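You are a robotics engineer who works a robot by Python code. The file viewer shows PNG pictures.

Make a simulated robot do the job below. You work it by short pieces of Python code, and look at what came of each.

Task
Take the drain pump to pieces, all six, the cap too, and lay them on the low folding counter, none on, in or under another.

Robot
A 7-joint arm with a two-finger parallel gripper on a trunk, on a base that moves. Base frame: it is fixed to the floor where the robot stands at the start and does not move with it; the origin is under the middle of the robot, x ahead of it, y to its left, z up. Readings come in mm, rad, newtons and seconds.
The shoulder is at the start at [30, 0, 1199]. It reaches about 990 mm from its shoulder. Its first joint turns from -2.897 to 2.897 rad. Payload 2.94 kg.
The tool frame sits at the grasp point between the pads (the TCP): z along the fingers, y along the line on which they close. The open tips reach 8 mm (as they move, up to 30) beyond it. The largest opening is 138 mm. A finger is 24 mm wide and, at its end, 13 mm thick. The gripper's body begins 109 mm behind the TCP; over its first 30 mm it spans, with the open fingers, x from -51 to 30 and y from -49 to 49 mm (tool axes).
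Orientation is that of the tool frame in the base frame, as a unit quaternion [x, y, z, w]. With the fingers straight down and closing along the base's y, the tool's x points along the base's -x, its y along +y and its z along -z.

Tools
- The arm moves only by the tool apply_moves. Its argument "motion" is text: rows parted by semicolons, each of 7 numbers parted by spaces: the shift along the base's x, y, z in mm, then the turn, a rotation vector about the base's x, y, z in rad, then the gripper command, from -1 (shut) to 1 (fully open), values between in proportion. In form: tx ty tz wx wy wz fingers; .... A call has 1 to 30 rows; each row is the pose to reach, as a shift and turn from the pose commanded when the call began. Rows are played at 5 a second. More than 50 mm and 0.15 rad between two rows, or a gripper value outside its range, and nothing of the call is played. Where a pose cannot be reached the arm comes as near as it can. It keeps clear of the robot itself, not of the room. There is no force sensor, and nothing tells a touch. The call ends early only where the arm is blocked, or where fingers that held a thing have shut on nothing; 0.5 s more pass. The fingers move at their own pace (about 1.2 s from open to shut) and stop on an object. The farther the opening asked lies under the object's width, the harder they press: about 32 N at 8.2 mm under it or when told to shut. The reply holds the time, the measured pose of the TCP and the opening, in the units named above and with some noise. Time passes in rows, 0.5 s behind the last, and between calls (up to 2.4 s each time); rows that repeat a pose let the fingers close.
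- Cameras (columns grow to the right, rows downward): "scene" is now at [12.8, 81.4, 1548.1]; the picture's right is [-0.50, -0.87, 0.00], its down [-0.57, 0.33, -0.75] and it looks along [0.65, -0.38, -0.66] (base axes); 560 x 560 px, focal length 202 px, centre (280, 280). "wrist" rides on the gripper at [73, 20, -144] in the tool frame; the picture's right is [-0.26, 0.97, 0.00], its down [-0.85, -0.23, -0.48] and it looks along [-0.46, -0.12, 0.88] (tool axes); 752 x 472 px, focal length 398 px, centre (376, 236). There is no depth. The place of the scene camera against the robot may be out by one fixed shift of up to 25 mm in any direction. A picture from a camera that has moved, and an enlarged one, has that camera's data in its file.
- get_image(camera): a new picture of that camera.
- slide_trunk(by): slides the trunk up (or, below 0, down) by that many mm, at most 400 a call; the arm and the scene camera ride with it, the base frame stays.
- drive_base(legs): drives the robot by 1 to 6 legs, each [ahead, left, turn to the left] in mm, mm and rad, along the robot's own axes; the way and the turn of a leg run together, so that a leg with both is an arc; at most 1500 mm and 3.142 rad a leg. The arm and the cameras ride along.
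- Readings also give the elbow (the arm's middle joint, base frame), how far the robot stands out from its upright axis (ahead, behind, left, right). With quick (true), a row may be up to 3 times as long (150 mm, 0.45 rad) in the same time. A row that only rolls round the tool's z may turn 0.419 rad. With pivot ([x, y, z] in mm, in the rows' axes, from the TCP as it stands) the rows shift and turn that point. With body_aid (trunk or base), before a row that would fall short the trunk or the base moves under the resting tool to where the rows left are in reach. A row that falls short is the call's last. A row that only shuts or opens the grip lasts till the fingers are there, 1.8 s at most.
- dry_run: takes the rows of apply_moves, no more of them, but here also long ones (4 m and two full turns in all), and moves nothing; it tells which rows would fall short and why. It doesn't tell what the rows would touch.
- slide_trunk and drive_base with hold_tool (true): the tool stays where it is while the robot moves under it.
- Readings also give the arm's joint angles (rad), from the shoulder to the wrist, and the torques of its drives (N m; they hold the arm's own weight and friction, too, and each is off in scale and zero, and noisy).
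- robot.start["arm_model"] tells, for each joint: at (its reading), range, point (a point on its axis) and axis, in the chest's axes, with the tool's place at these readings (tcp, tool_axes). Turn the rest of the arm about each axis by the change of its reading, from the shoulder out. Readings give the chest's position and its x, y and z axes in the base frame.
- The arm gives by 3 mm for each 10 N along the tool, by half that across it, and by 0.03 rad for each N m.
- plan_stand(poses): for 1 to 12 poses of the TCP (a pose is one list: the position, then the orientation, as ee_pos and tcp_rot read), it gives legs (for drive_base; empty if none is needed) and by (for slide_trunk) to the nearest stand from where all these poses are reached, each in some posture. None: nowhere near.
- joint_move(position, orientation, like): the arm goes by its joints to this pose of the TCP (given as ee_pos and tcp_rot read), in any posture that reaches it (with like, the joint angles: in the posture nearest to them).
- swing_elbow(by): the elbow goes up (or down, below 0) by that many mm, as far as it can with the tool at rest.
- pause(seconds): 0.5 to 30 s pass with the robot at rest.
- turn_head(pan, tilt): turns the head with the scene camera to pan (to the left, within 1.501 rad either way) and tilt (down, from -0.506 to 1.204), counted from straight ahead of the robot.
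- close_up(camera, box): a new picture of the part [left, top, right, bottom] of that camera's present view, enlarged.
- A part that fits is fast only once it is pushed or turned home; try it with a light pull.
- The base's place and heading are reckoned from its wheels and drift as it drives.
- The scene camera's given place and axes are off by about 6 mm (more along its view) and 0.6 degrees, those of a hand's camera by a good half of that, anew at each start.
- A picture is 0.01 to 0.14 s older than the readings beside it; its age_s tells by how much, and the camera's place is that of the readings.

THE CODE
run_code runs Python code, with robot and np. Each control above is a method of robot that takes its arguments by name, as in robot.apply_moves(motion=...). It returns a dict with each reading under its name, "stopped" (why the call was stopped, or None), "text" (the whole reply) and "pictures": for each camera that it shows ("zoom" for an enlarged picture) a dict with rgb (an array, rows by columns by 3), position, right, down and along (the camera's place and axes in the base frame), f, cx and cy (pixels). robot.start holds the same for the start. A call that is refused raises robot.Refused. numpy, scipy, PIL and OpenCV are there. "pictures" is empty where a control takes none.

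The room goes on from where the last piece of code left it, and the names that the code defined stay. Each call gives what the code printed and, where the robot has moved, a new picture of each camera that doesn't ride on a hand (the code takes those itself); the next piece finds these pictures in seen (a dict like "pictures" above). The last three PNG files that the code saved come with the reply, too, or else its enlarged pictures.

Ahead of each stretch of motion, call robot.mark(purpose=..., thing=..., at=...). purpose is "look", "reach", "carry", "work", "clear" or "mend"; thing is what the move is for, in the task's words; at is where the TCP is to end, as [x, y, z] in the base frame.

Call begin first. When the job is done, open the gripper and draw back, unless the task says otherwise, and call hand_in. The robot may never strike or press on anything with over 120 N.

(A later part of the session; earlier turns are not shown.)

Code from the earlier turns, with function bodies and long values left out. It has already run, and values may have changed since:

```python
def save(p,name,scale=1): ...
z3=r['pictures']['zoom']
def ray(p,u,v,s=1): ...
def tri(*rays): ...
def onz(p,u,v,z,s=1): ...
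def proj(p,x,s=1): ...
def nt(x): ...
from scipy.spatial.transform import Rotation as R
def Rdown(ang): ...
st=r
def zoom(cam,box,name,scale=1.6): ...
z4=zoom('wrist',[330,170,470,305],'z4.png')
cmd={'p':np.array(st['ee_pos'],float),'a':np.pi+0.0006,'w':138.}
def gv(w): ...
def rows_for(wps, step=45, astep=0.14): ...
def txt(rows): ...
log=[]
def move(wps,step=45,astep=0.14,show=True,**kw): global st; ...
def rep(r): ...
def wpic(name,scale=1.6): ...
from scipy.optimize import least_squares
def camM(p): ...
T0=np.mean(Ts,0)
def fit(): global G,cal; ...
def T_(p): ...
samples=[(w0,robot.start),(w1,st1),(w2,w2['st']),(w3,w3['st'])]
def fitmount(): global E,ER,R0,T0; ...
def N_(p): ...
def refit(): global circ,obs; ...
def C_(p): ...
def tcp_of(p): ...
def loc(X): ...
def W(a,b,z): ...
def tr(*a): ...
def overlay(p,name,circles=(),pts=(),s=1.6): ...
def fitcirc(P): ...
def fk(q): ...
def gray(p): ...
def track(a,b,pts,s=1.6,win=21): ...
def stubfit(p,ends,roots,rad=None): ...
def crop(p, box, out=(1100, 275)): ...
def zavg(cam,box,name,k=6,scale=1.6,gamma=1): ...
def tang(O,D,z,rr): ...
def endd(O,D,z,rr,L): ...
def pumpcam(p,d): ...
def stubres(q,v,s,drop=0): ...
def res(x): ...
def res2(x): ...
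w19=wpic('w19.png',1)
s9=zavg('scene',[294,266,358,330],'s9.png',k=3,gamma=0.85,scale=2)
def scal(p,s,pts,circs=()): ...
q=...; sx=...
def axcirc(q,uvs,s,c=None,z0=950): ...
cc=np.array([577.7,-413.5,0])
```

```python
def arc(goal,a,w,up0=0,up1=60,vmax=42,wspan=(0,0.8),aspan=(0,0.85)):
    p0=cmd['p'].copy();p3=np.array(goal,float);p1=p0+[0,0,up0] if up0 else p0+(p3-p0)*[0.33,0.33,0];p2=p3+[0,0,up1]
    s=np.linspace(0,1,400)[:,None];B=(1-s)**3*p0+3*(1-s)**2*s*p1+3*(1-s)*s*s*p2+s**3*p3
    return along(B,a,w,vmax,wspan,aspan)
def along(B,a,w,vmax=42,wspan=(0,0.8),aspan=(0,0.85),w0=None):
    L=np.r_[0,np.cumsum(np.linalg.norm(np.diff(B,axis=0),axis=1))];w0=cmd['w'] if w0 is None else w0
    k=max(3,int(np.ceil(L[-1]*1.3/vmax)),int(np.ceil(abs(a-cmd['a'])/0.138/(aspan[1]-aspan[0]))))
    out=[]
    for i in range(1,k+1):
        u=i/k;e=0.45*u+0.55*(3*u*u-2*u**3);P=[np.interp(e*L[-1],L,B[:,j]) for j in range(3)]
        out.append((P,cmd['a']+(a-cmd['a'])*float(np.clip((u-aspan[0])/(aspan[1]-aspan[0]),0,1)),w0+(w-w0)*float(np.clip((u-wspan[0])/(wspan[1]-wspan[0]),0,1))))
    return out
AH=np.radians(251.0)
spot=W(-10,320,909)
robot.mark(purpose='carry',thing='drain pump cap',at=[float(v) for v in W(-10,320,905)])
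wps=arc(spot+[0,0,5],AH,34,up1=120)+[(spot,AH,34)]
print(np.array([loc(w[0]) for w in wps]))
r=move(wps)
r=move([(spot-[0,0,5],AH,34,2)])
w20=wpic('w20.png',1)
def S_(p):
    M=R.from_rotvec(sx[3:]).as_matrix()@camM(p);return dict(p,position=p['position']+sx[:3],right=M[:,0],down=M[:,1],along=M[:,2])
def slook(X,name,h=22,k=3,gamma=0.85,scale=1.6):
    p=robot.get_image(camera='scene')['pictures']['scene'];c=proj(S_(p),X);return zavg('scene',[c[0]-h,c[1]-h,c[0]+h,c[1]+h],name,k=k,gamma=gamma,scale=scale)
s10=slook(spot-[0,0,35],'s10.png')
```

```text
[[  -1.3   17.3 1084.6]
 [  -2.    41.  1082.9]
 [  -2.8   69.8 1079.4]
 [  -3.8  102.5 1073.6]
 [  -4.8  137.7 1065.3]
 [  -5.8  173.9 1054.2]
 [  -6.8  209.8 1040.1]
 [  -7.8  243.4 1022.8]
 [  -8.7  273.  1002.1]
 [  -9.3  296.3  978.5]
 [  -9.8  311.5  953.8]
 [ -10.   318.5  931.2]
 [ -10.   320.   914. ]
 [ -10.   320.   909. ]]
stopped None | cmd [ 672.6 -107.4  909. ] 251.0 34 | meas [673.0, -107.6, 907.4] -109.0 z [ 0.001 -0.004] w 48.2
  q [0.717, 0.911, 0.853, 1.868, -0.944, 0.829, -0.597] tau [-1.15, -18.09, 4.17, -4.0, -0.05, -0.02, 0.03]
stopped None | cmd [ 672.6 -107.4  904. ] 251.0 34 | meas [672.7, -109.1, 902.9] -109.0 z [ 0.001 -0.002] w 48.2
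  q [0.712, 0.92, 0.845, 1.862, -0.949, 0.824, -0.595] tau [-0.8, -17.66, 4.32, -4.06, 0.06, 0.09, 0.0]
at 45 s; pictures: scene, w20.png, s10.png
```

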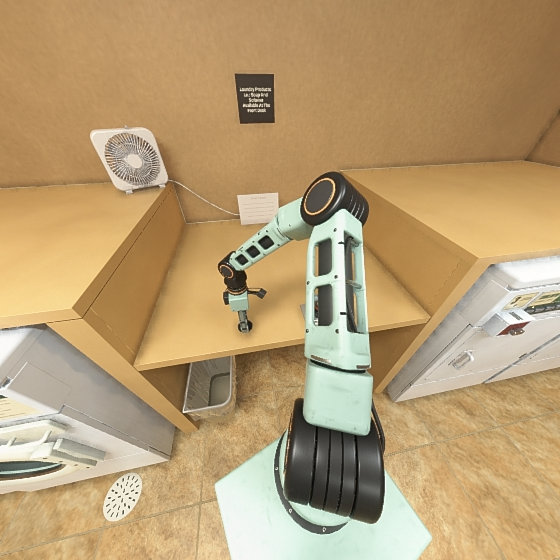

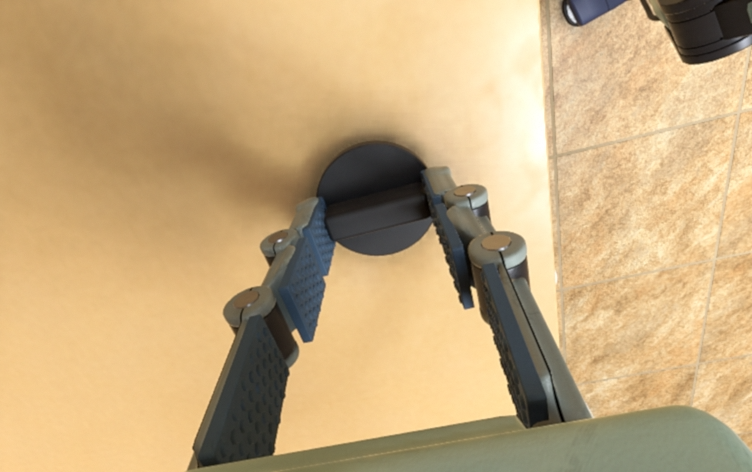

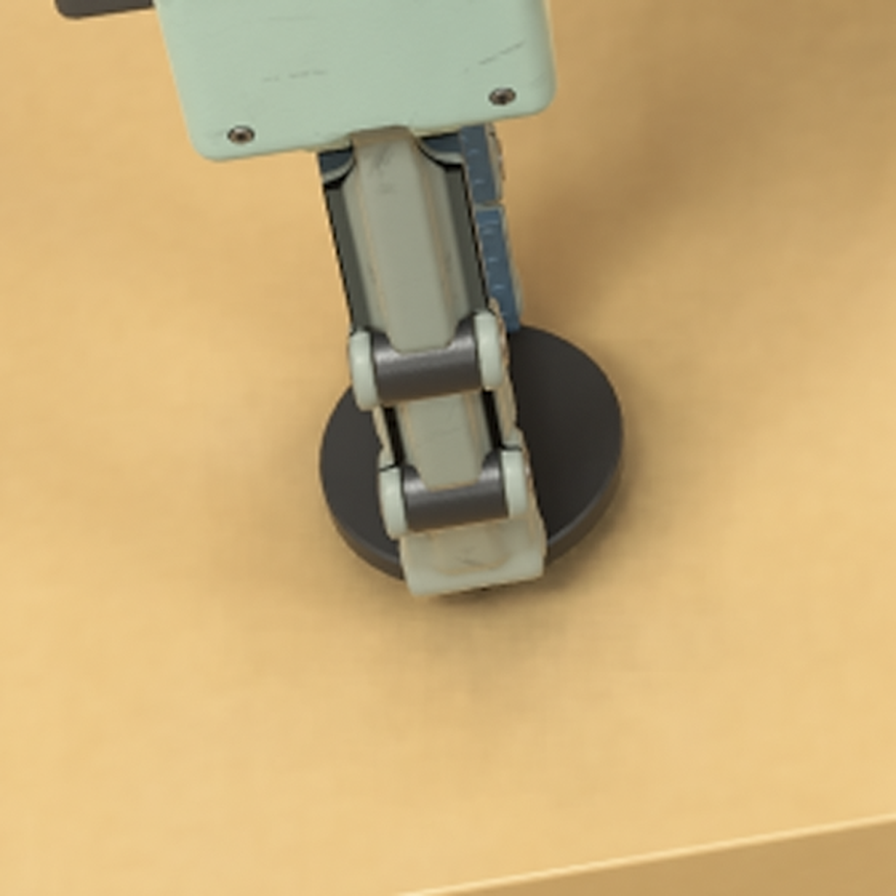

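```python
print(tcp_of(w20))
r=move([(cmd['p']-[0,0,3.5],AH,34,1)])
w21=wpic('w21.png',1);print(tcp_of(w21))
```

```text
[ 674.676 -108.265  902.553]
stopped None | cmd [ 672.6 -107.4  900.5] 251.0 34 | meas [672.9, -108.9, 902.6] -109.0 z [-0.    -0.003] w 48.2
  q [0.709, 0.923, 0.843, 1.857, -0.948, 0.826, -0.597] tau [-1.31, -14.65, 3.08, -3.59, 0.07, -0.21, -0.07]
[ 673.486 -107.638  904.065]
at 45 s; pictures: scene, w21.png
```

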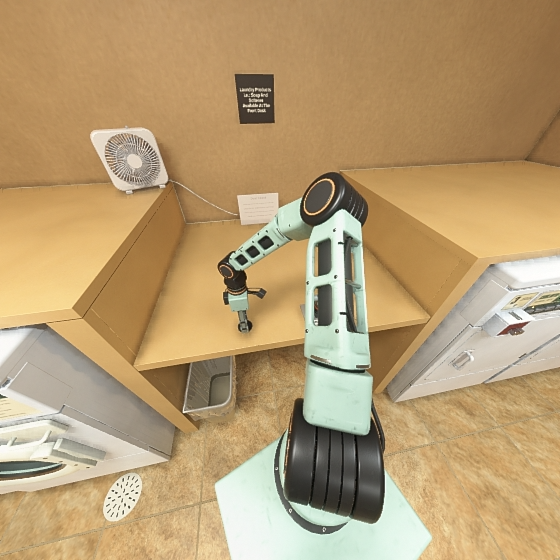

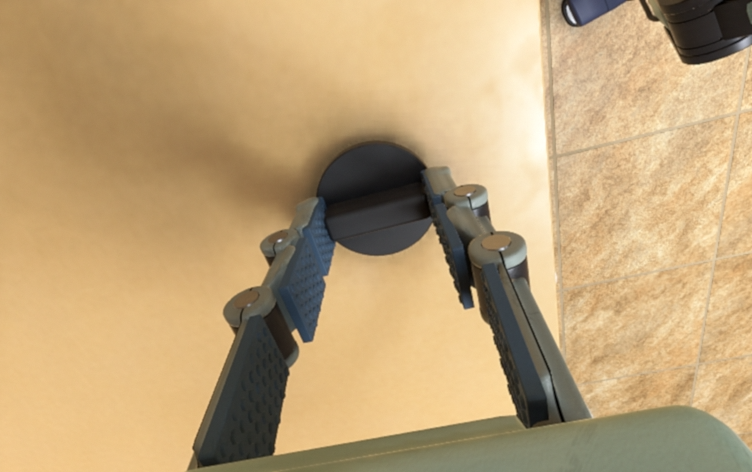

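```python
robot.mark(purpose='clear',thing='drain pump cap',at=[float(v) for v in cmd['p']+[0,0,35]])
p0=cmd['p'].copy()
r=move([(p0+[0,0,1.5],AH,52),(p0+[0,0,1.5],AH,64),(p0+[0,0,12],AH,64),(p0+[0,0,35],AH,64)])
w22=wpic('w22.png',1)
robot.mark(purpose='reach',thing='drain pump strainer',at=[578,-413.4,1003])
def bez(P,k=400):
    from math import comb
    P=np.array(P,float);m=len(P)-1;s=np.linspace(0,1,k)[:,None];return sum(comb(m,i)*(1-s)**(m-i)*s**i*P[i] for i in range(m+1))
p0=cmd['p'].copy();goal=np.array([577.6,-413.0,1034])
wps=along(bez([p0,p0+[0,0,110],W(0,60,1085),goal]),AH,16,wspan=(0.1,0.8));print(np.array([loc(w[0]) for w in wps]))
r=move(wps)
w23=wpic('w23.png',1);samples.append((w23,st))
z20=zavg('wrist',[270,110,480,260],'z20.png',k=3)
s11=slook(W(0,0,985),'s11.png',h=18)
print(tcp_of(w23))
```

```text
stopped None | cmd [ 672.6 -107.4  935.5] 251.0 64 | meas [675.2, -109.6, 935.3] -109.0 z [-0.    -0.003] w 63.7
  q [0.752, 0.88, 0.911, 1.857, -0.908, 0.887, -0.627] tau [-0.16, -17.39, 5.0, -4.31, 0.16, 0.11, -0.02]
[[  -9.9  317.6  953.5]
 [  -9.5  306.8  976.3]
 [  -8.7  285.6  998.9]
 [  -7.6  256.1 1018.3]
 [  -6.4  221.1 1033.7]
 [  -5.1  183.  1045. ]
 [  -3.8  144.  1052.3]
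 [  -2.7  105.9 1055.7]
 [  -1.7   70.5 1055.3]
 [  -1.    39.7 1051.1]
 [  -0.6   15.6 1043.4]
 [  -0.6    0.1 1034. ]]
stopped None | cmd [ 577.6 -413.  1034. ] 251.0 16.0 | meas [577.6, -413.3, 1034.1] -108.8 z [-0.002  0.003] w 15.9
  q [1.447, 0.806, 1.056, 1.688, -0.77, 1.124, -1.407] tau [-0.75, -17.28, 4.88, -5.12, 0.01, 0.01, 0.03]
[ 576.229 -413.063 1033.782]
at 50 s; pictures: scene, w23.png, z20.png, s11.png
```

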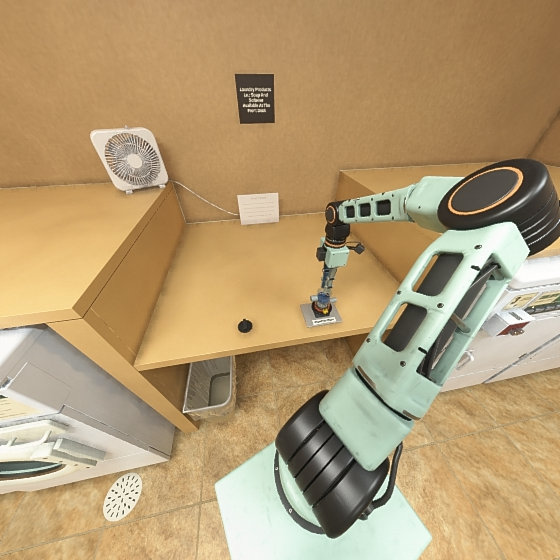

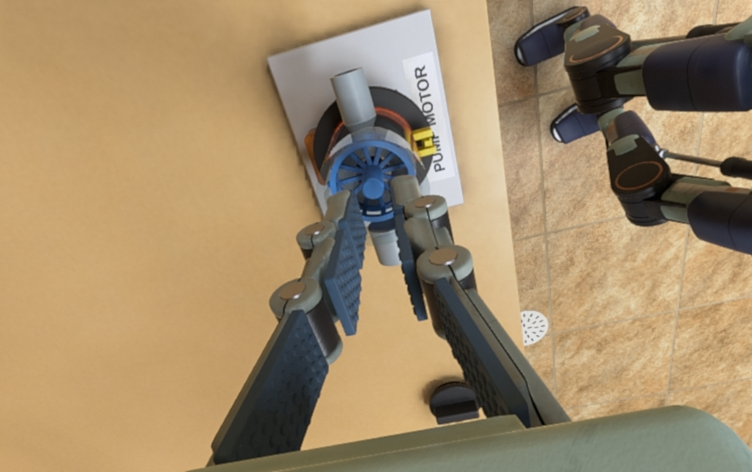

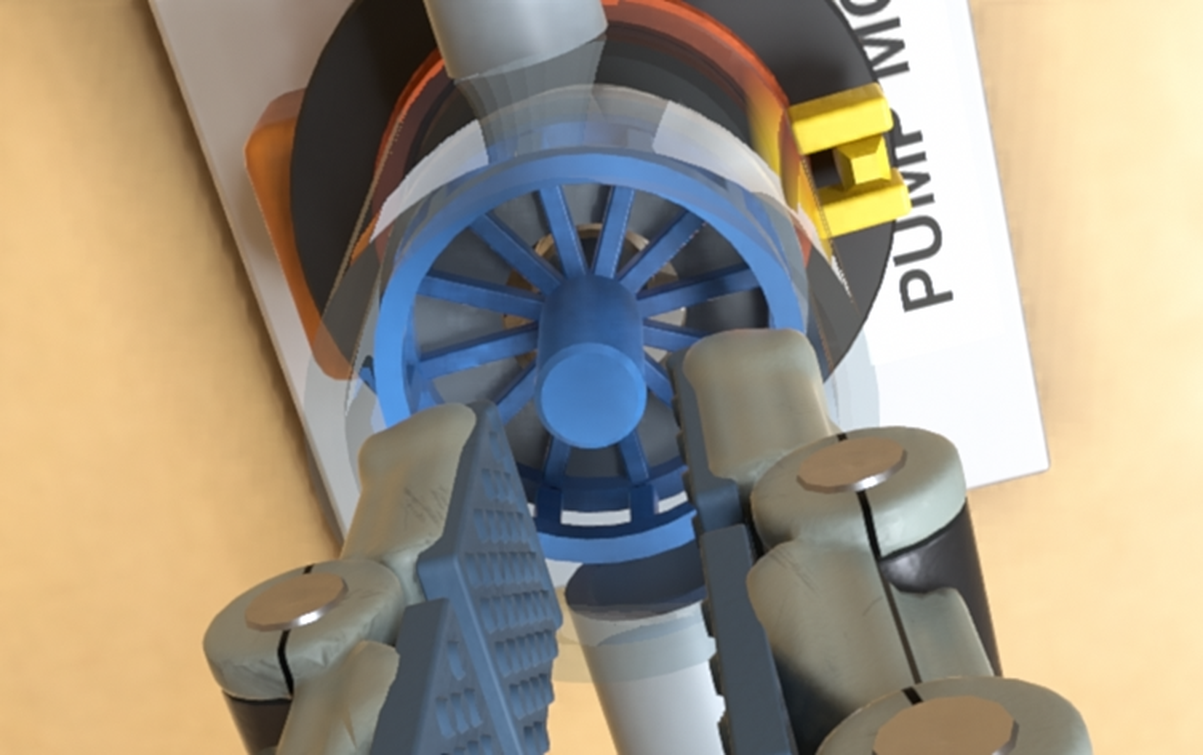

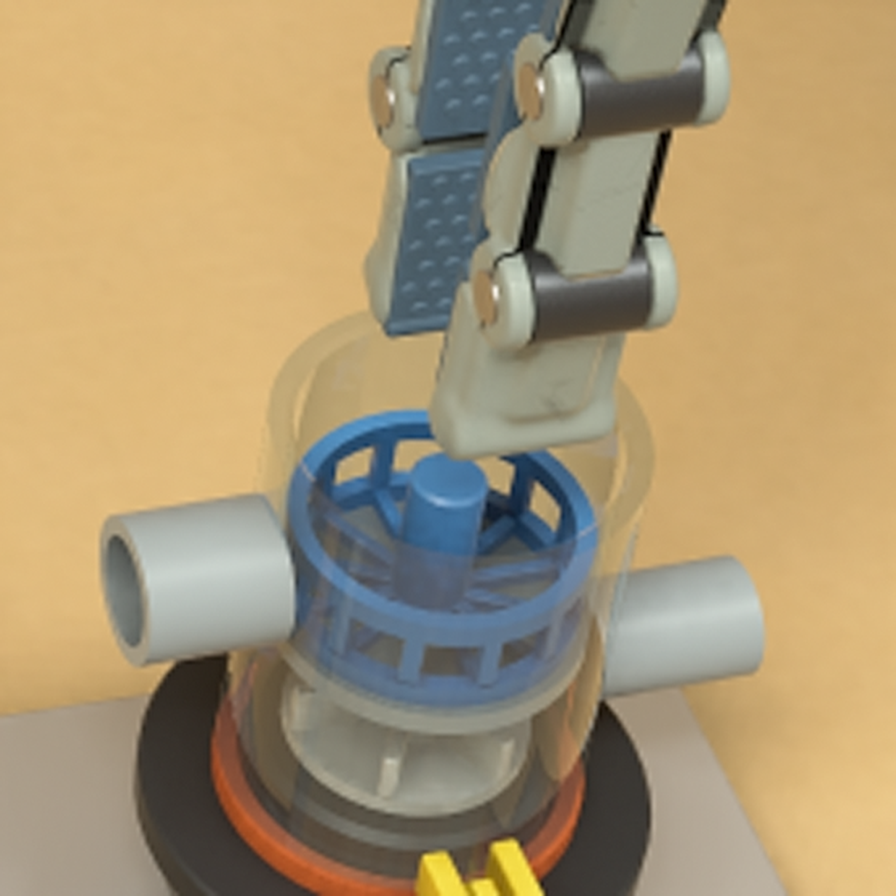

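```python
q=T_(z20)
def onx(q,u,v,x,s=1.6):
    O,D=ray(q,u,v,s);return (O+D*(x-O[0])/D[0]).round(1)
for nm,uv in dict(Lnear=(492,403),Lfar=(563,620),Rnear=(668,358),Lout=(360,448),Rout=(806,338),Lo2=(372,436),Ro2=(795,330)).items():
    print(nm,[onz(q,*uv,z,1.6).round(1) for z in (25,27,29)])
tz=1034
print('post',fitcirc([onz(q,u,v,tz-978.5,1.6) for u,v in [(538,395),(646,395),(592,447),(592,343)]]))
print('basket',fitcirc([onz(q,u,v,tz-971.5,1.6) for u,v in [(590,151),(375,350),(590,562),(806,320)]]))
print('basket in',fitcirc([onz(q,u,v,tz-971.5,1.6) for u,v in [(590,183),(403,350),(590,537),(776,325)]]))
print('housing in',[onz(q,u,v,tz-990,1.6).round(1) for u,v in [(345,420),(838,410),(590,186)]],fitcirc([onz(q,u,v,tz-990,1.6) for u,v in [(345,420),(838,410),(590,186)]]))
print('housing out',fitcirc([onz(q,u,v,tz-990,1.6) for u,v in [(305,430),(879,410),(575,682),(590,145)]]))
print('flange',fitcirc([onz(q,u,v,tz-909.5,1.6) for u,v in [(290,200),(893,240),(830,375),(352,367),(352,2),(832,2)]]))
```

```text
Lnear [array([12.3, -7.9, 25. ]), array([11.6, -8.2, 27. ]), array([10.9, -8.5, 29. ])]
Lfar [array([-10.6,  -7.7,  25. ]), array([-11.6,  -8. ,  27. ]), array([-12.6,  -8.3,  29. ])]
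Rnear [array([12.4,  8.5, 25. ]), array([11.6,  8.4, 27. ]), array([10.9,  8.3, 29. ])]
Lout [array([ 11.3, -20.8,  25. ]), array([ 10.5, -21.3,  27. ]), array([  9.8, -21.7,  29. ])]
Rout [array([11. , 20.9, 25. ]), array([10.2, 20.9, 27. ]), array([ 9.5, 20.9, 29. ])]
Lo2 [array([ 12.1, -19.3,  25. ]), array([ 11.4, -19.8,  27. ]), array([ 10.7, -20.3,  29. ])]
Ro2 [array([12. , 20.1, 25. ]), array([11.2, 20.1, 27. ]), array([10.5, 20.1, 29. ])]
post (array([-0.74, -2.26]), np.float64(5.82), np.float64(0.08))
basket (array([-0.14, -2.1 ]), np.float64(23.73), np.float64(0.01))
basket in (array([-0.19, -2.23]), np.float64(20.53), np.float64(0.09))
housing in [array([  7.5, -25.8,  44. ]), array([-4.4, 22.5, 44. ]), array([24.2,  4.4, 44. ])] (array([ 0.09, -2.01]), np.float64(24.91), np.float64(0.0))
housing out (array([-0.21, -2.07]), np.float64(29.07), np.float64(0.05))
flange (array([-0.12, -2.28]), np.float64(41.47), np.float64(0.09))
at 50 s; pictures: none, as the robot has not moved
```

```python
r=move([([579.4,-413.4,1026],AH,16),([579.4,-413.4,1020],AH,16)])
w24=wpic('w24.png',1);samples.append((w24,st))
z21=zavg('wrist',[270,110,480,260],'z21.png',k=3)
s12=slook(W(0,0,985),'s12.png',h=18)
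print(tcp_of(w24))
```

```text
stopped None | cmd [ 579.4 -413.4 1020. ] 251.0 16 | meas [579.8, -413.1, 1019.9] -108.8 z [-0.002  0.003] w 15.9
  q [1.428, 0.829, 1.033, 1.686, -0.787, 1.103, -1.396] tau [-0.16, -17.55, 4.81, -4.79, 0.11, -0.04, 0.06]
[ 580.946 -414.305 1020.911]
at 51 s; pictures: scene, w24.png, z21.png, s12.png
```

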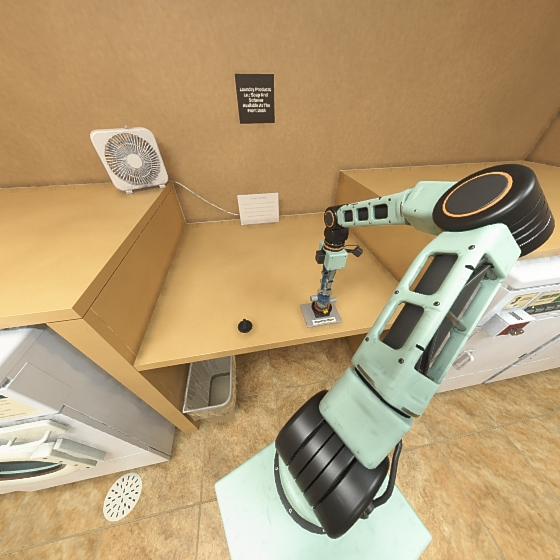

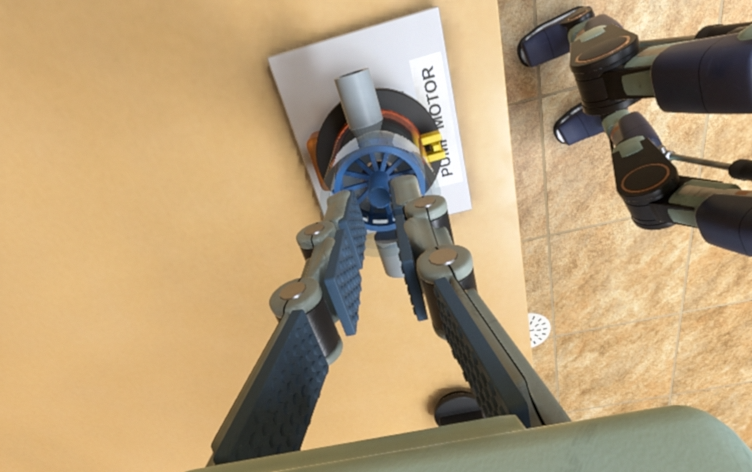

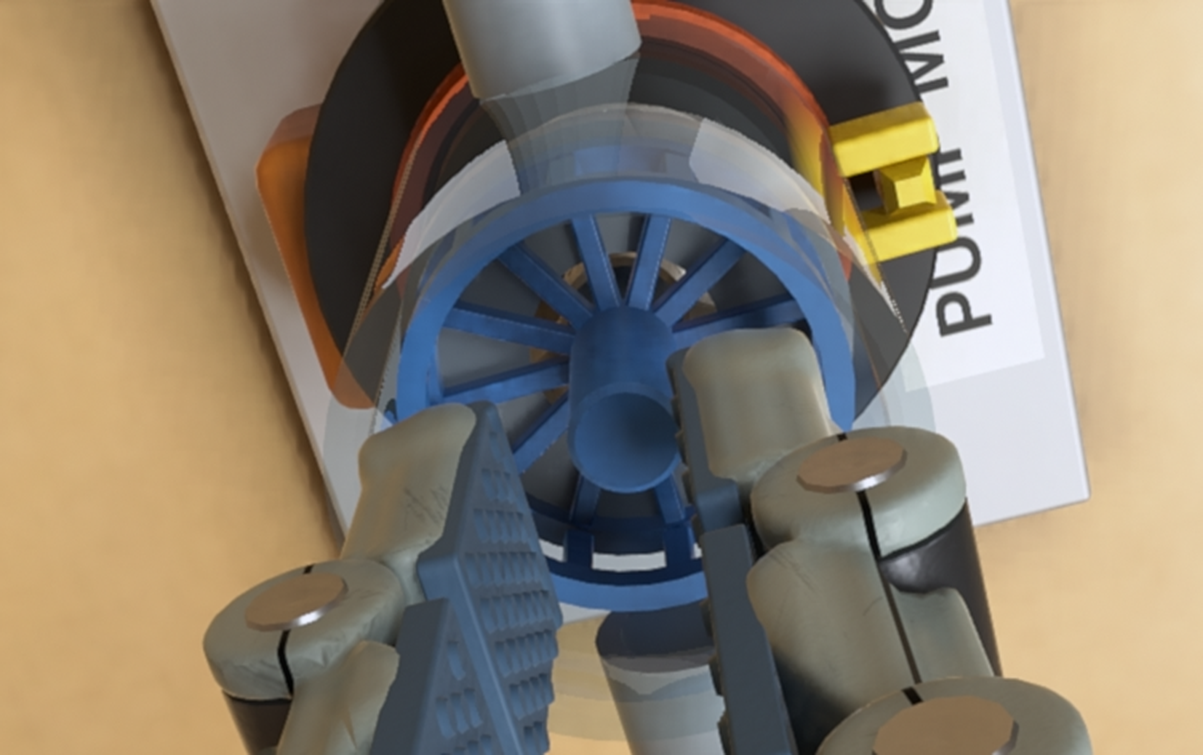

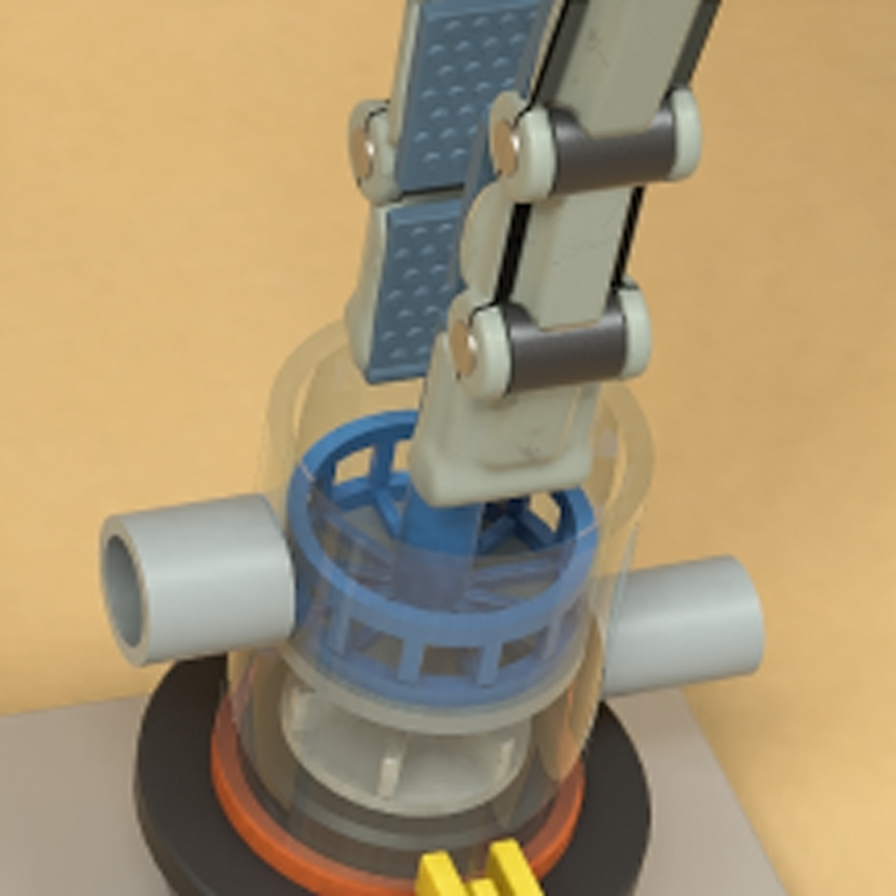

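```python
q=T_(z21);tz=1020.4
print('post',fitcirc([onz(q,u,v,tz-978.5,1.6) for u,v in [(568,437),(625,492),(625,382),(670,472)]]))
print('basket',fitcirc([onz(q,u,v,tz-971.5,1.6) for u,v in [(622,176),(396,390),(622,612),(855,395)]]))
print('housing out',fitcirc([onz(q,u,v,tz-990,1.6) for u,v in [(321,460),(935,425),(622,768),(622,183)]]))
```

```text
post (array([-0.86,  1.34]), np.float64(5.88), np.float64(0.08))
basket (array([-0.26,  1.48]), np.float64(23.81), np.float64(0.16))
housing out (array([-2.35,  1.21]), np.float64(29.96), np.float64(0.51))
at 51 s; pictures: none, as the robot has not moved
```

```python
PB=[578.4,-412.8]
r=move([([*PB,1018],AH,16),([*PB,1002],AH,16,4)])
w25=wpic('w25.png',1);samples.append((w25,st))
z22=zavg('wrist',[270,110,480,260],'z22.png',k=3)
s13=slook(W(0,0,985),'s13.png',h=18)
print(tcp_of(w25))
```

```text
stopped None | cmd [ 578.4 -412.8 1002. ] 251.0 16 | meas [580.1, -413.4, 1002.4] -108.8 z [-0.002  0.003] w 15.9
  q [1.422, 0.857, 1.019, 1.702, -0.822, 1.073, -1.372] tau [-0.23, -18.31, 5.01, -4.79, 0.05, -0.03, 0.01]
[ 579.863 -414.019 1001.866]
at 52 s; pictures: scene, w25.png, z22.png, s13.png
```

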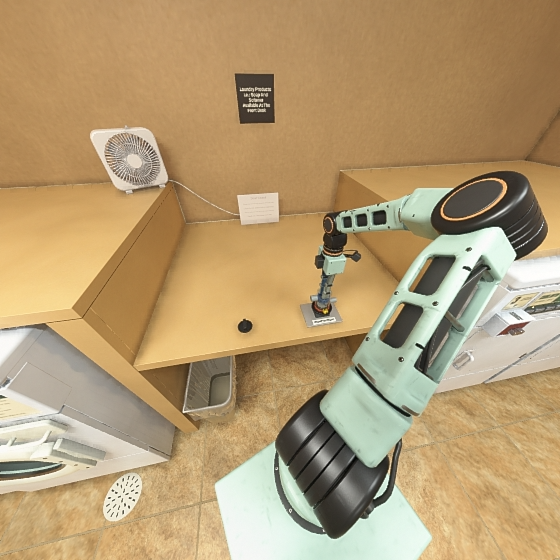

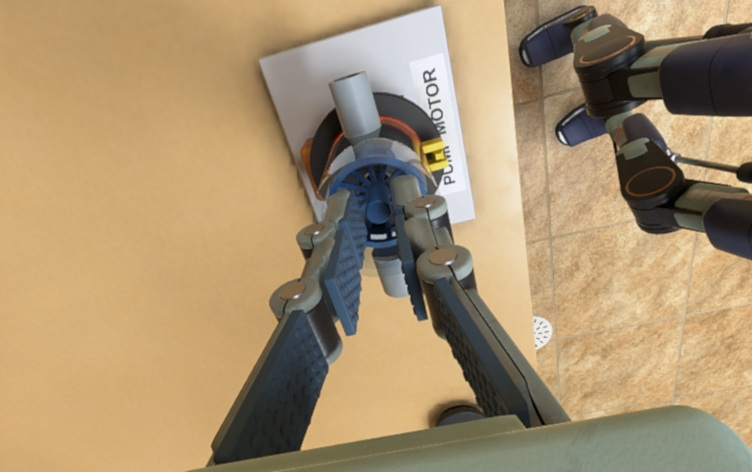

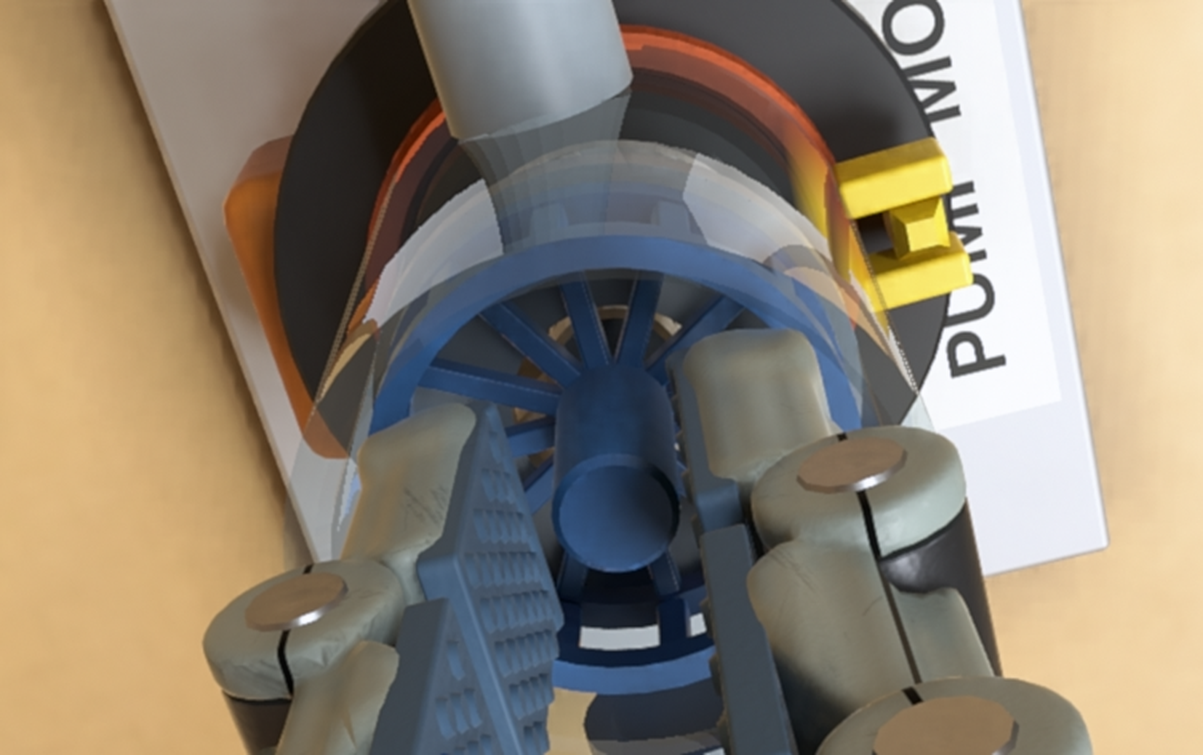

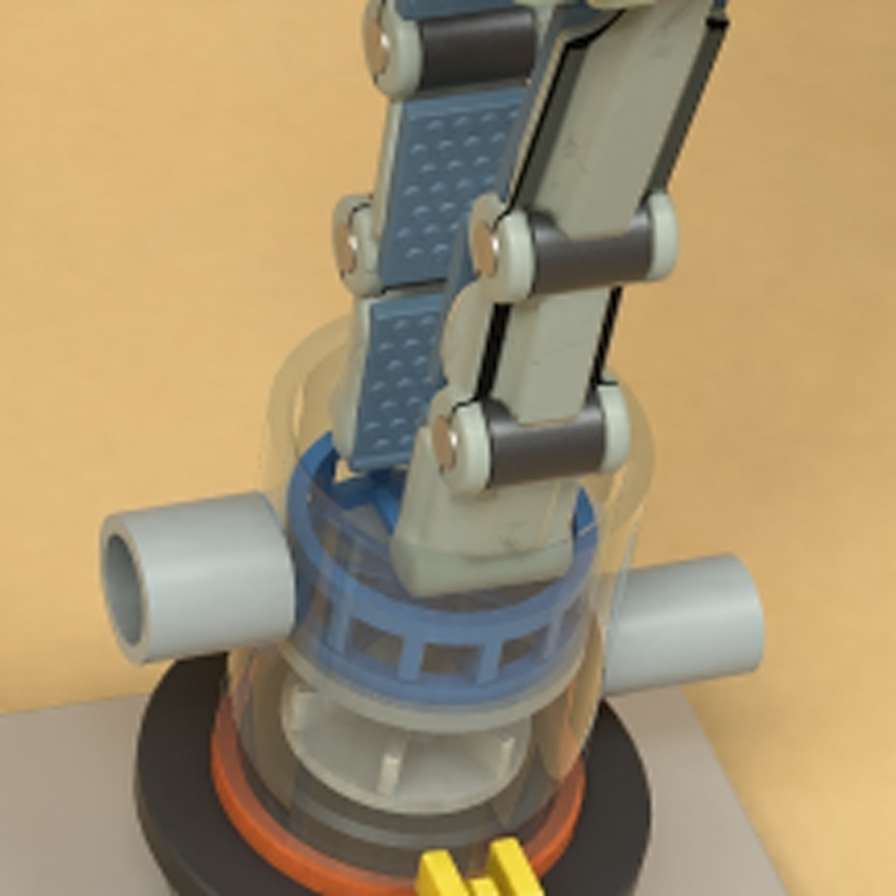

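```python
q=T_(z22);tz=1002.1
print('post',fitcirc([onz(q,u,v,tz-978.5,1.6) for u,v in [(552,512),(616,572),(616,454),(679,512)]]))
print('basket',fitcirc([onz(q,u,v,tz-971.5,1.6) for u,v in [(615,235),(370,430),(615,694),(863,420)]]))
r=move([([*PB,1000.5],AH,16),([*PB,1000.5],AH,0)])
zg_b=r['ee_pos'][2]
robot.mark(purpose='carry',thing='drain pump strainer',at=[float(v) for v in W(80,320,908)])
r=move([([*PB,1012],AH,0,3)])
w26=wpic('w26.png',1);samples.append((w26,st))
z23=zavg('wrist',[270,110,480,260],'z23.png',k=3)
s14=slook(W(0,0,985),'s14.png',h=18)
print(tcp_of(w26))
```

```text
post (array([-0.58,  0.22]), np.float64(5.91), np.float64(0.06))
basket (array([-0.09,  0.56]), np.float64(23.72), np.float64(0.05))
stopped None | cmd [ 578.4 -412.8 1000.5] 251.0 0 | meas [579.9, -412.9, 1000.8] -108.8 z [0. 0.] w 12.1
  q [1.421, 0.859, 1.018, 1.703, -0.824, 1.07, -1.37] tau [-0.75, -17.24, 5.05, -4.79, 0.17, -0.05, 0.05]
stopped None | cmd [ 578.4 -412.8 1012. ] 251.0 0 | meas [580.2, -412.4, 1013.1] -108.8 z [0.    0.003] w 12.1
  q [1.428, 0.841, 1.031, 1.698, -0.805, 1.087, -1.381] tau [-0.47, -17.11, 5.23, -5.33, 0.12, 0.14, -0.03]
[ 578.472 -412.054 1012.069]
at 54 s; pictures: scene, w26.png, z23.png, s14.png
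```

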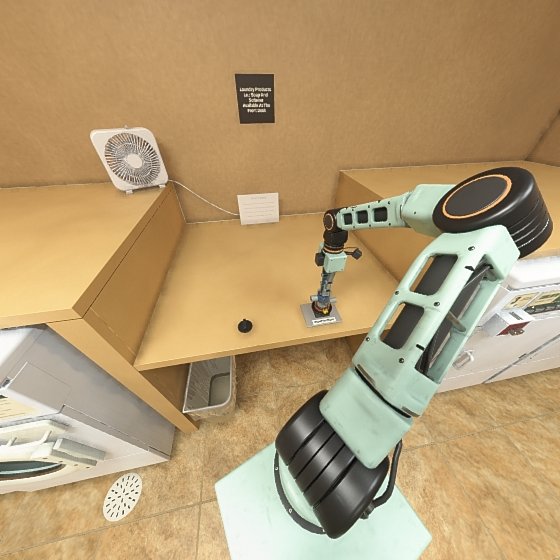

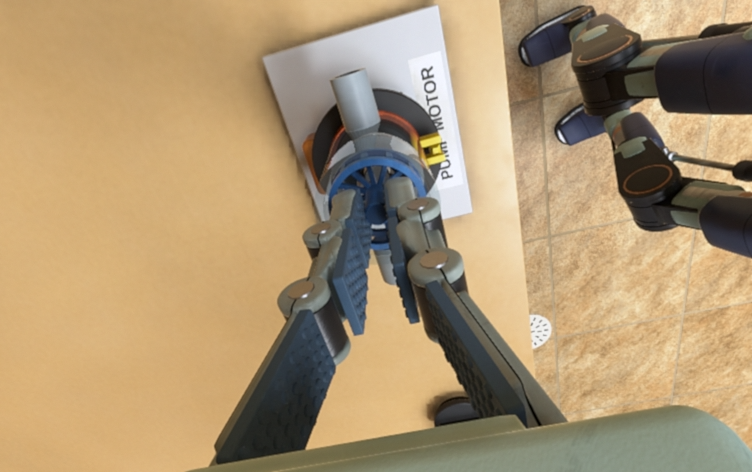

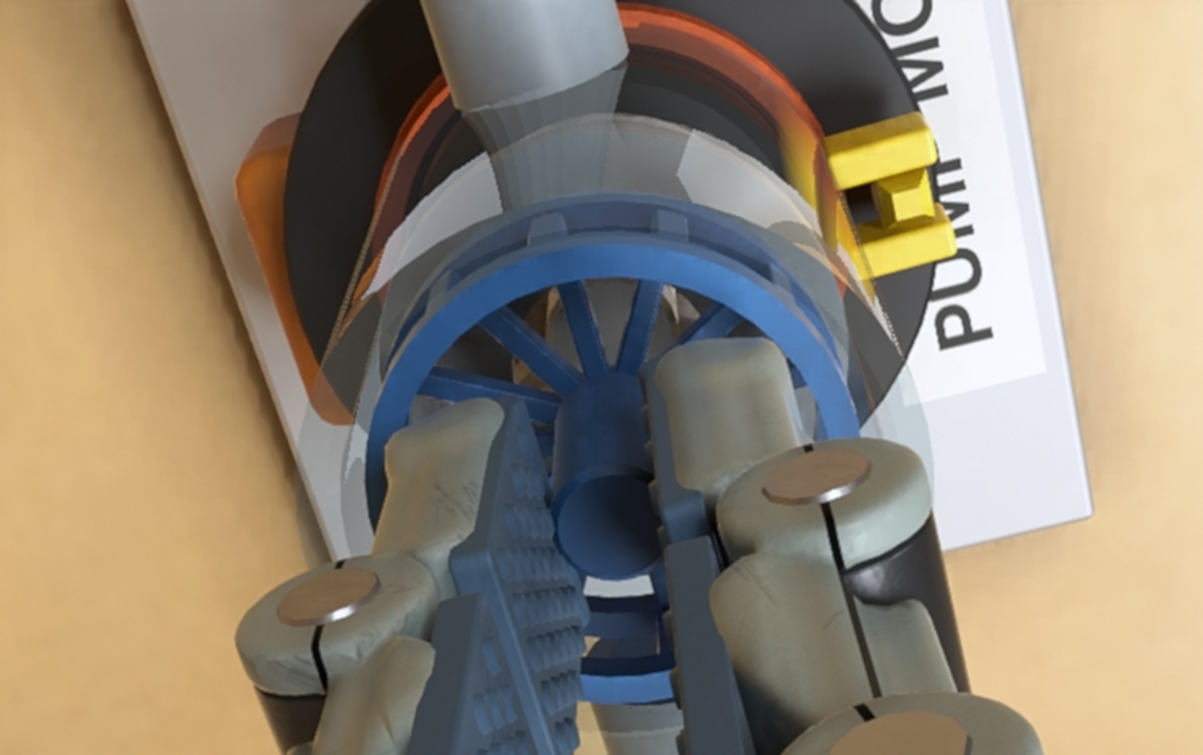

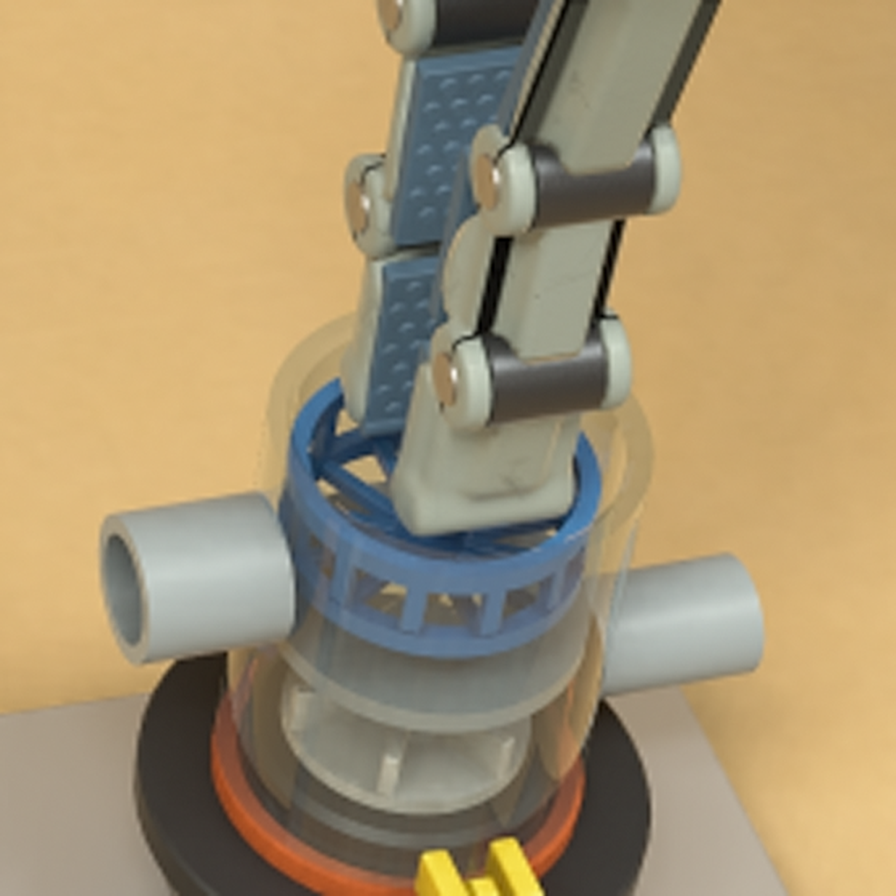

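```python
spot=W(80,320,906.5)
p1=np.array([*PB,1050.])
wps=[([*PB,1024],AH,0),([*PB,1037],AH,0),(p1,AH,0)]+along(bez([p1,p1+[0,0,45],spot+[0,0,190],spot+[0,0,12]]),AH,0)+[(spot+[0,0,4],AH,0),(spot,AH,0)]
print(np.array([loc(w[0]) for w in wps]))
r=move(wps)
w27=wpic('w27.png',1);print(tcp_of(w27))
s15=slook(spot-[0,0,35],'s15.png',h=18)
```

```text
[[   0.1    0.6 1024. ]
 [   0.1    0.6 1037. ]
 [   0.1    0.6 1050. ]
 [   2.8   11.5 1063.2]
 [   8.6   34.7 1070.9]
 [  16.    64.2 1074.8]
 [  24.5   98.3 1075.2]
 [  33.8  135.3 1072.1]
 [  43.3  173.5 1064.9]
 [  52.8  211.4 1053.2]
 [  61.7  246.7 1036.5]
 [  69.2  277.  1014.5]
 [  74.9  299.6  988.4]
 [  78.3  313.1  961.1]
 [  79.7  318.8  936.7]
 [  80.   320.   918.5]
 [  80.   320.   910.5]
 [  80.   320.   906.5]]
stopped None | cmd [ 757.7 -136.6  906.5] 251.0 0 | meas [758.4, -138.1, 905.4] -108.8 z [-0.003  0.   ] w 12.1
  q [0.654, 1.082, 0.862, 1.501, -0.92, 1.0, -0.778] tau [-1.12, -18.77, 4.42, -4.28, 0.05, -0.1, 0.01]
[ 757.677 -137.717  905.414]
at 58 s; pictures: scene, w27.png, s15.png
```

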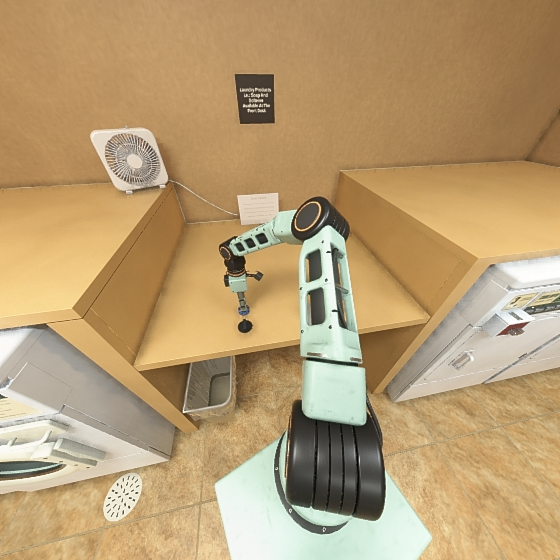

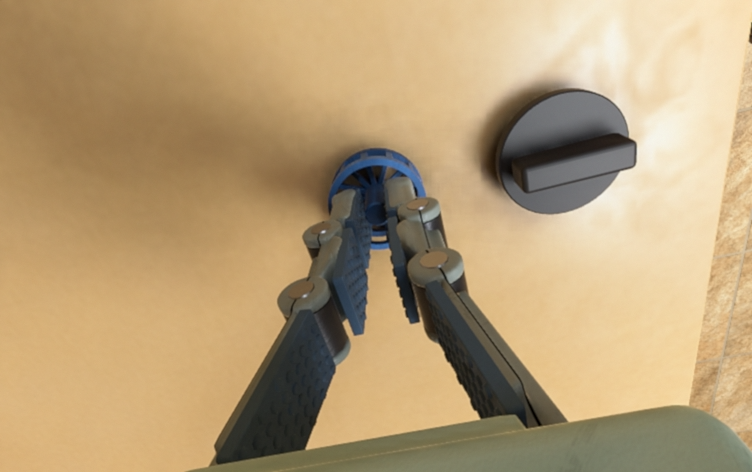

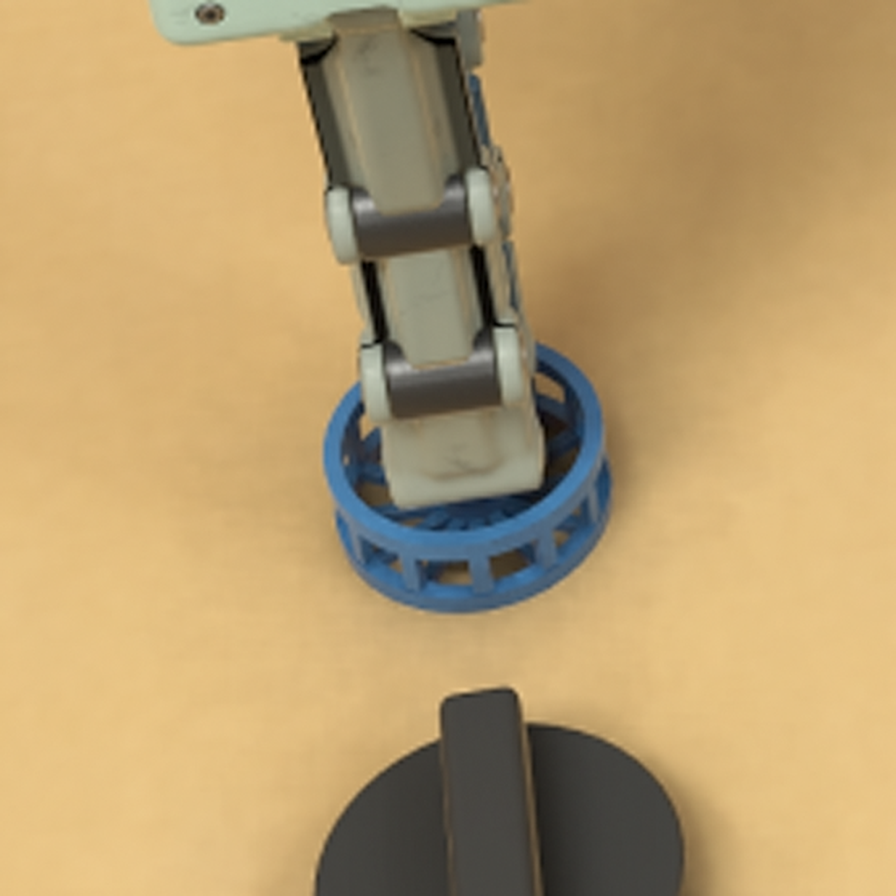

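```python
def feats(qq,j):
    tcp,Rt,J,pts=fk(qq);ax=J[3:].T
    f=[np.cross(ax[j],(X-pts[j])/1000)[2] for X in ((pts[3],pts[5]) if j==1 else (pts[5],))];return f+[1],J[2,j]
for i,(c,r) in enumerate(log): print(i,c['p'].round(0),c['w'],r['ee_pos'][2],r['joint torques'][1:4])
free=[0,1,2,9,10,12,13,15,16,17,18,21,22,23,24,26]
gm={}
def fitg():
    for j in (1,2,3):
        A=np.array([feats(log[i][1]['joint angles'],j)[0] for i in free]);b=np.array([log[i][1]['joint torques'][j] for i in free]);gm[j]=np.linalg.lstsq(A,b,rcond=None)[0];print(j,gm[j],np.std(A@gm[j]-b))
fitg()
def force(r):
    e=[];l=[]
    for j in (1,2,3):
        f,lv=feats(r['joint angles'],j);e.append(r['joint torques'][j]-np.dot(f,gm[j]));l.append(lv)
    return round(-np.dot(e,l)/np.dot(l,l),1)
print([(i,force(r)) for i,(c,r) in enumerate(log)])
q=T_(w27)
for z in (30,32,34,36): print(z,fitcirc([onz(q,u,v,z) for u,v in [(575,90),(550,213.5),(629,130),(502.5,165)]]))
z24=zavg('wrist',[270,110,480,260],'z24.png',k=3)
```

```text
0 [ 520. -407. 1135.] 105 1134.0 [-14.46, -3.2, -6.98]
1 [ 583. -413. 1085.] 72 1084.2 [-16.77, -6.57, -5.93]
2 [ 578. -413. 1028.] 64 1029.1 [-17.59, -6.48, -5.87]
3 [ 578. -413. 1026.] 34 1026.8 [-16.14, -5.09, -5.26]
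4 [ 578. -413. 1026.] 34 1027.0 [-16.93, -4.11, -6.1]
5 [ 578. -413. 1028.] 34 1027.9 [-18.0, -4.31, -6.3]
6 [ 578. -413. 1030.] 34 1029.5 [-19.06, -4.33, -6.86]
7 [ 578. -413. 1035.] 34 1032.5 [-18.67, -4.36, -7.18]
8 [ 578. -413. 1028.] 34 1029.5 [-15.69, -3.18, -5.11]
9 [ 578. -414. 1034.] 34 1033.6 [-18.49, -2.32, -7.7]
10 [ 578. -414. 1036.] 34 1034.8 [-18.18, -0.74, -7.36]
11 [ 578. -413. 1023.] 34 1029.2 [-11.36, -1.75, -2.76]
12 [ 578. -413. 1034.] 34 1033.2 [-17.36, 5.91, -5.64]
13 [ 578. -413. 1029.] 68 1029.4 [-18.33, -2.17, -7.06]
14 [ 577. -413. 1034.] 34 1031.4 [-18.46, -0.55, -7.33]
15 [ 577. -413. 1036.] 34 1035.3 [-18.08, 1.32, -7.07]
16 [ 577. -413. 1037.] 34 1035.8 [-17.68, 6.7, -4.08]
17 [ 577. -413. 1085.] 34 1084.2 [-15.98, 6.19, -5.22]
18 [ 673. -107.  909.] 34 907.4 [-18.09, 4.17, -4.0]
19 [ 673. -107.  904.] 34 902.9 [-17.66, 4.32, -4.06]
20 [ 673. -107.  900.] 34 902.6 [-14.65, 3.08, -3.59]
21 [ 673. -107.  936.] 64 935.3 [-17.39, 5.0, -4.31]
22 [ 578. -413. 1034.] 16.0 1034.1 [-17.28, 4.88, -5.12]
23 [ 579. -413. 1020.] 16 1019.9 [-17.55, 4.81, -4.79]
24 [ 578. -413. 1002.] 16 1002.4 [-18.31, 5.01, -4.79]
25 [ 578. -413. 1000.] 0 1000.8 [-17.24, 5.05, -4.79]
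26 [ 578. -413. 1012.] 0 1013.1 [-17.11, 5.23, -5.33]
27 [ 758. -137.  906.] 0 905.4 [-18.77, 4.42, -4.28]
1 [26.23  22.544 -1.338] 0.3427052468039504
2 [25.131 -1.321] 0.3184530992339489
3 [23.998  0.179] 0.4263191208227984
[(0, np.float64(0.6)), (1, np.float64(0.6)), (2, np.float64(-0.2)), (3, np.float64(3.7)), (4, np.float64(2.2)), (5, np.float64(0.2)), (6, np.float64(-1.9)), (7, np.float64(-1.7)), (8, np.float64(5.2)), (9, np.float64(-0.6)), (10, np.float64(0.1)), (11, np.float64(14.2)), (12, np.float64(-0.9)), (13, np.float64(0.1)), (14, np.float64(-0.5)), (15, np.float64(-0.4)), (16, np.float64(-0.1)), (17, np.float64(1.3)), (18, np.float64(-0.3)), (19, np.float64(0.4)), (20, np.float64(7.1)), (21, np.float64(-0.4)), (22, np.float64(0.2)), (23, np.float64(0.5)), (24, np.float64(-0.6)), (25, np.float64(0.9)), (26, np.float64(0.3)), (27, np.float64(3.7))]
30 (array([ 1.21, 87.86]), np.float64(28.07), np.float64(0.27))
32 (array([ 0.37, 88.64]), np.float64(28.39), np.float64(0.28))
34 (array([-0.46, 89.43]), np.float64(28.71), np.float64(0.28))
36 (array([-1.3 , 90.22]), np.float64(29.03), np.float64(0.28))
at 58 s; pictures: z24.png
```

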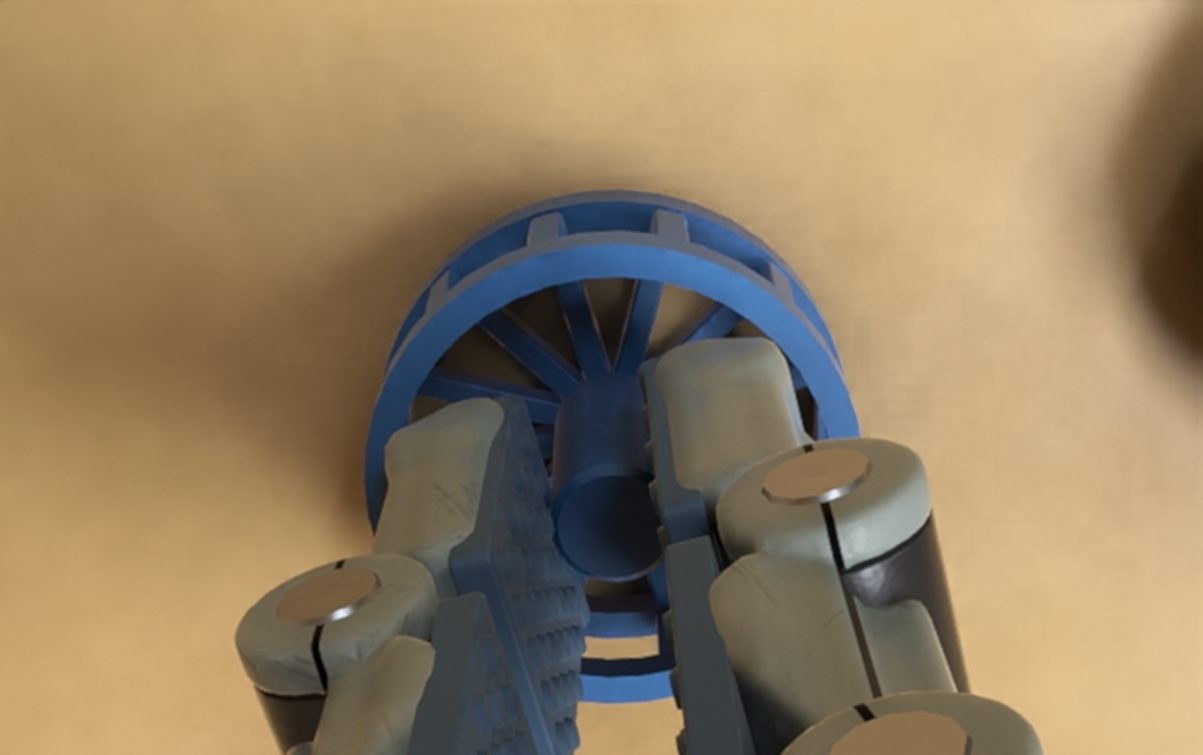

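```python
p0=cmd['p'].copy()
robot.mark(purpose='clear',thing='drain pump strainer',at=[float(v) for v in p0+[0,0,28]])
r=move([(p0+[0,0,0.8],AH,14),(p0+[0,0,0.8],AH,23),(p0+[0,0,10],AH,23),(p0+[0,0,28],AH,23)])
w28=wpic('w28.png',1)
robot.mark(purpose='reach',thing='drain pump housing',at=[*PB,993])
p0=cmd['p'].copy();goal=np.array([*PB,1032])
wps=along(bez([p0,p0+[0,0,110],W(0,15,1100),goal]),AH,80,wspan=(0.1,0.8))+[([*PB,1014],AH,80),([*PB,1000],AH,80),([*PB,993],AH,80)];print(np.array([loc(w[0]) for w in wps]))
r=move(wps)
w29=wpic('w29.png',1);samples.append((w29,st))
z25=zavg('wrist',[236,120,516,300],'z25.png',k=3)
s16=slook(W(0,0,965),'s16.png',h=20)
print(tcp_of(w29),force(r))
```

```text
stopped None | cmd [ 757.7 -136.6  934.5] 251.0 23 | meas [759.8, -137.4, 932.8] -108.8 z [0.    0.003] w 23.3
  q [0.663, 1.037, 0.885, 1.497, -0.883, 1.038, -0.798] tau [-0.78, -20.62, 5.2, -5.22, 0.15, 0.13, -0.02]
[[  79.4  317.5  951.4]
 [  76.7  307.3  972.4]
 [  71.7  288.2  993.4]
 [  64.8  261.9 1012.2]
 [  56.8  230.7 1028.2]
 [  47.9  196.5 1041.2]
 [  38.7  160.6 1051.2]
 [  29.5  124.7 1058. ]
 [  20.8   89.9 1061.4]
 [  12.9   57.9 1061. ]
 [   6.2   30.2 1056.3]
 [   1.6    9.5 1046.2]
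 [   0.1    0.6 1032. ]
 [   0.1    0.6 1014. ]
 [   0.1    0.6 1000. ]
 [   0.1    0.6  993. ]]
stopped None | cmd [ 578.4 -412.8  993. ] 251.0 80 | meas [577.8, -412.5, 991.3] -109.1 z [-0.001  0.002] w 79.8
  q [1.415, 0.867, 1.004, 1.714, -0.834, 1.052, -1.358] tau [-0.32, -17.86, 5.08, -4.75, 0.05, -0.05, 0.05]
[ 577.765 -412.246  992.07 ] 0.0
at 62 s; pictures: scene, w29.png, z25.png, s16.png
```

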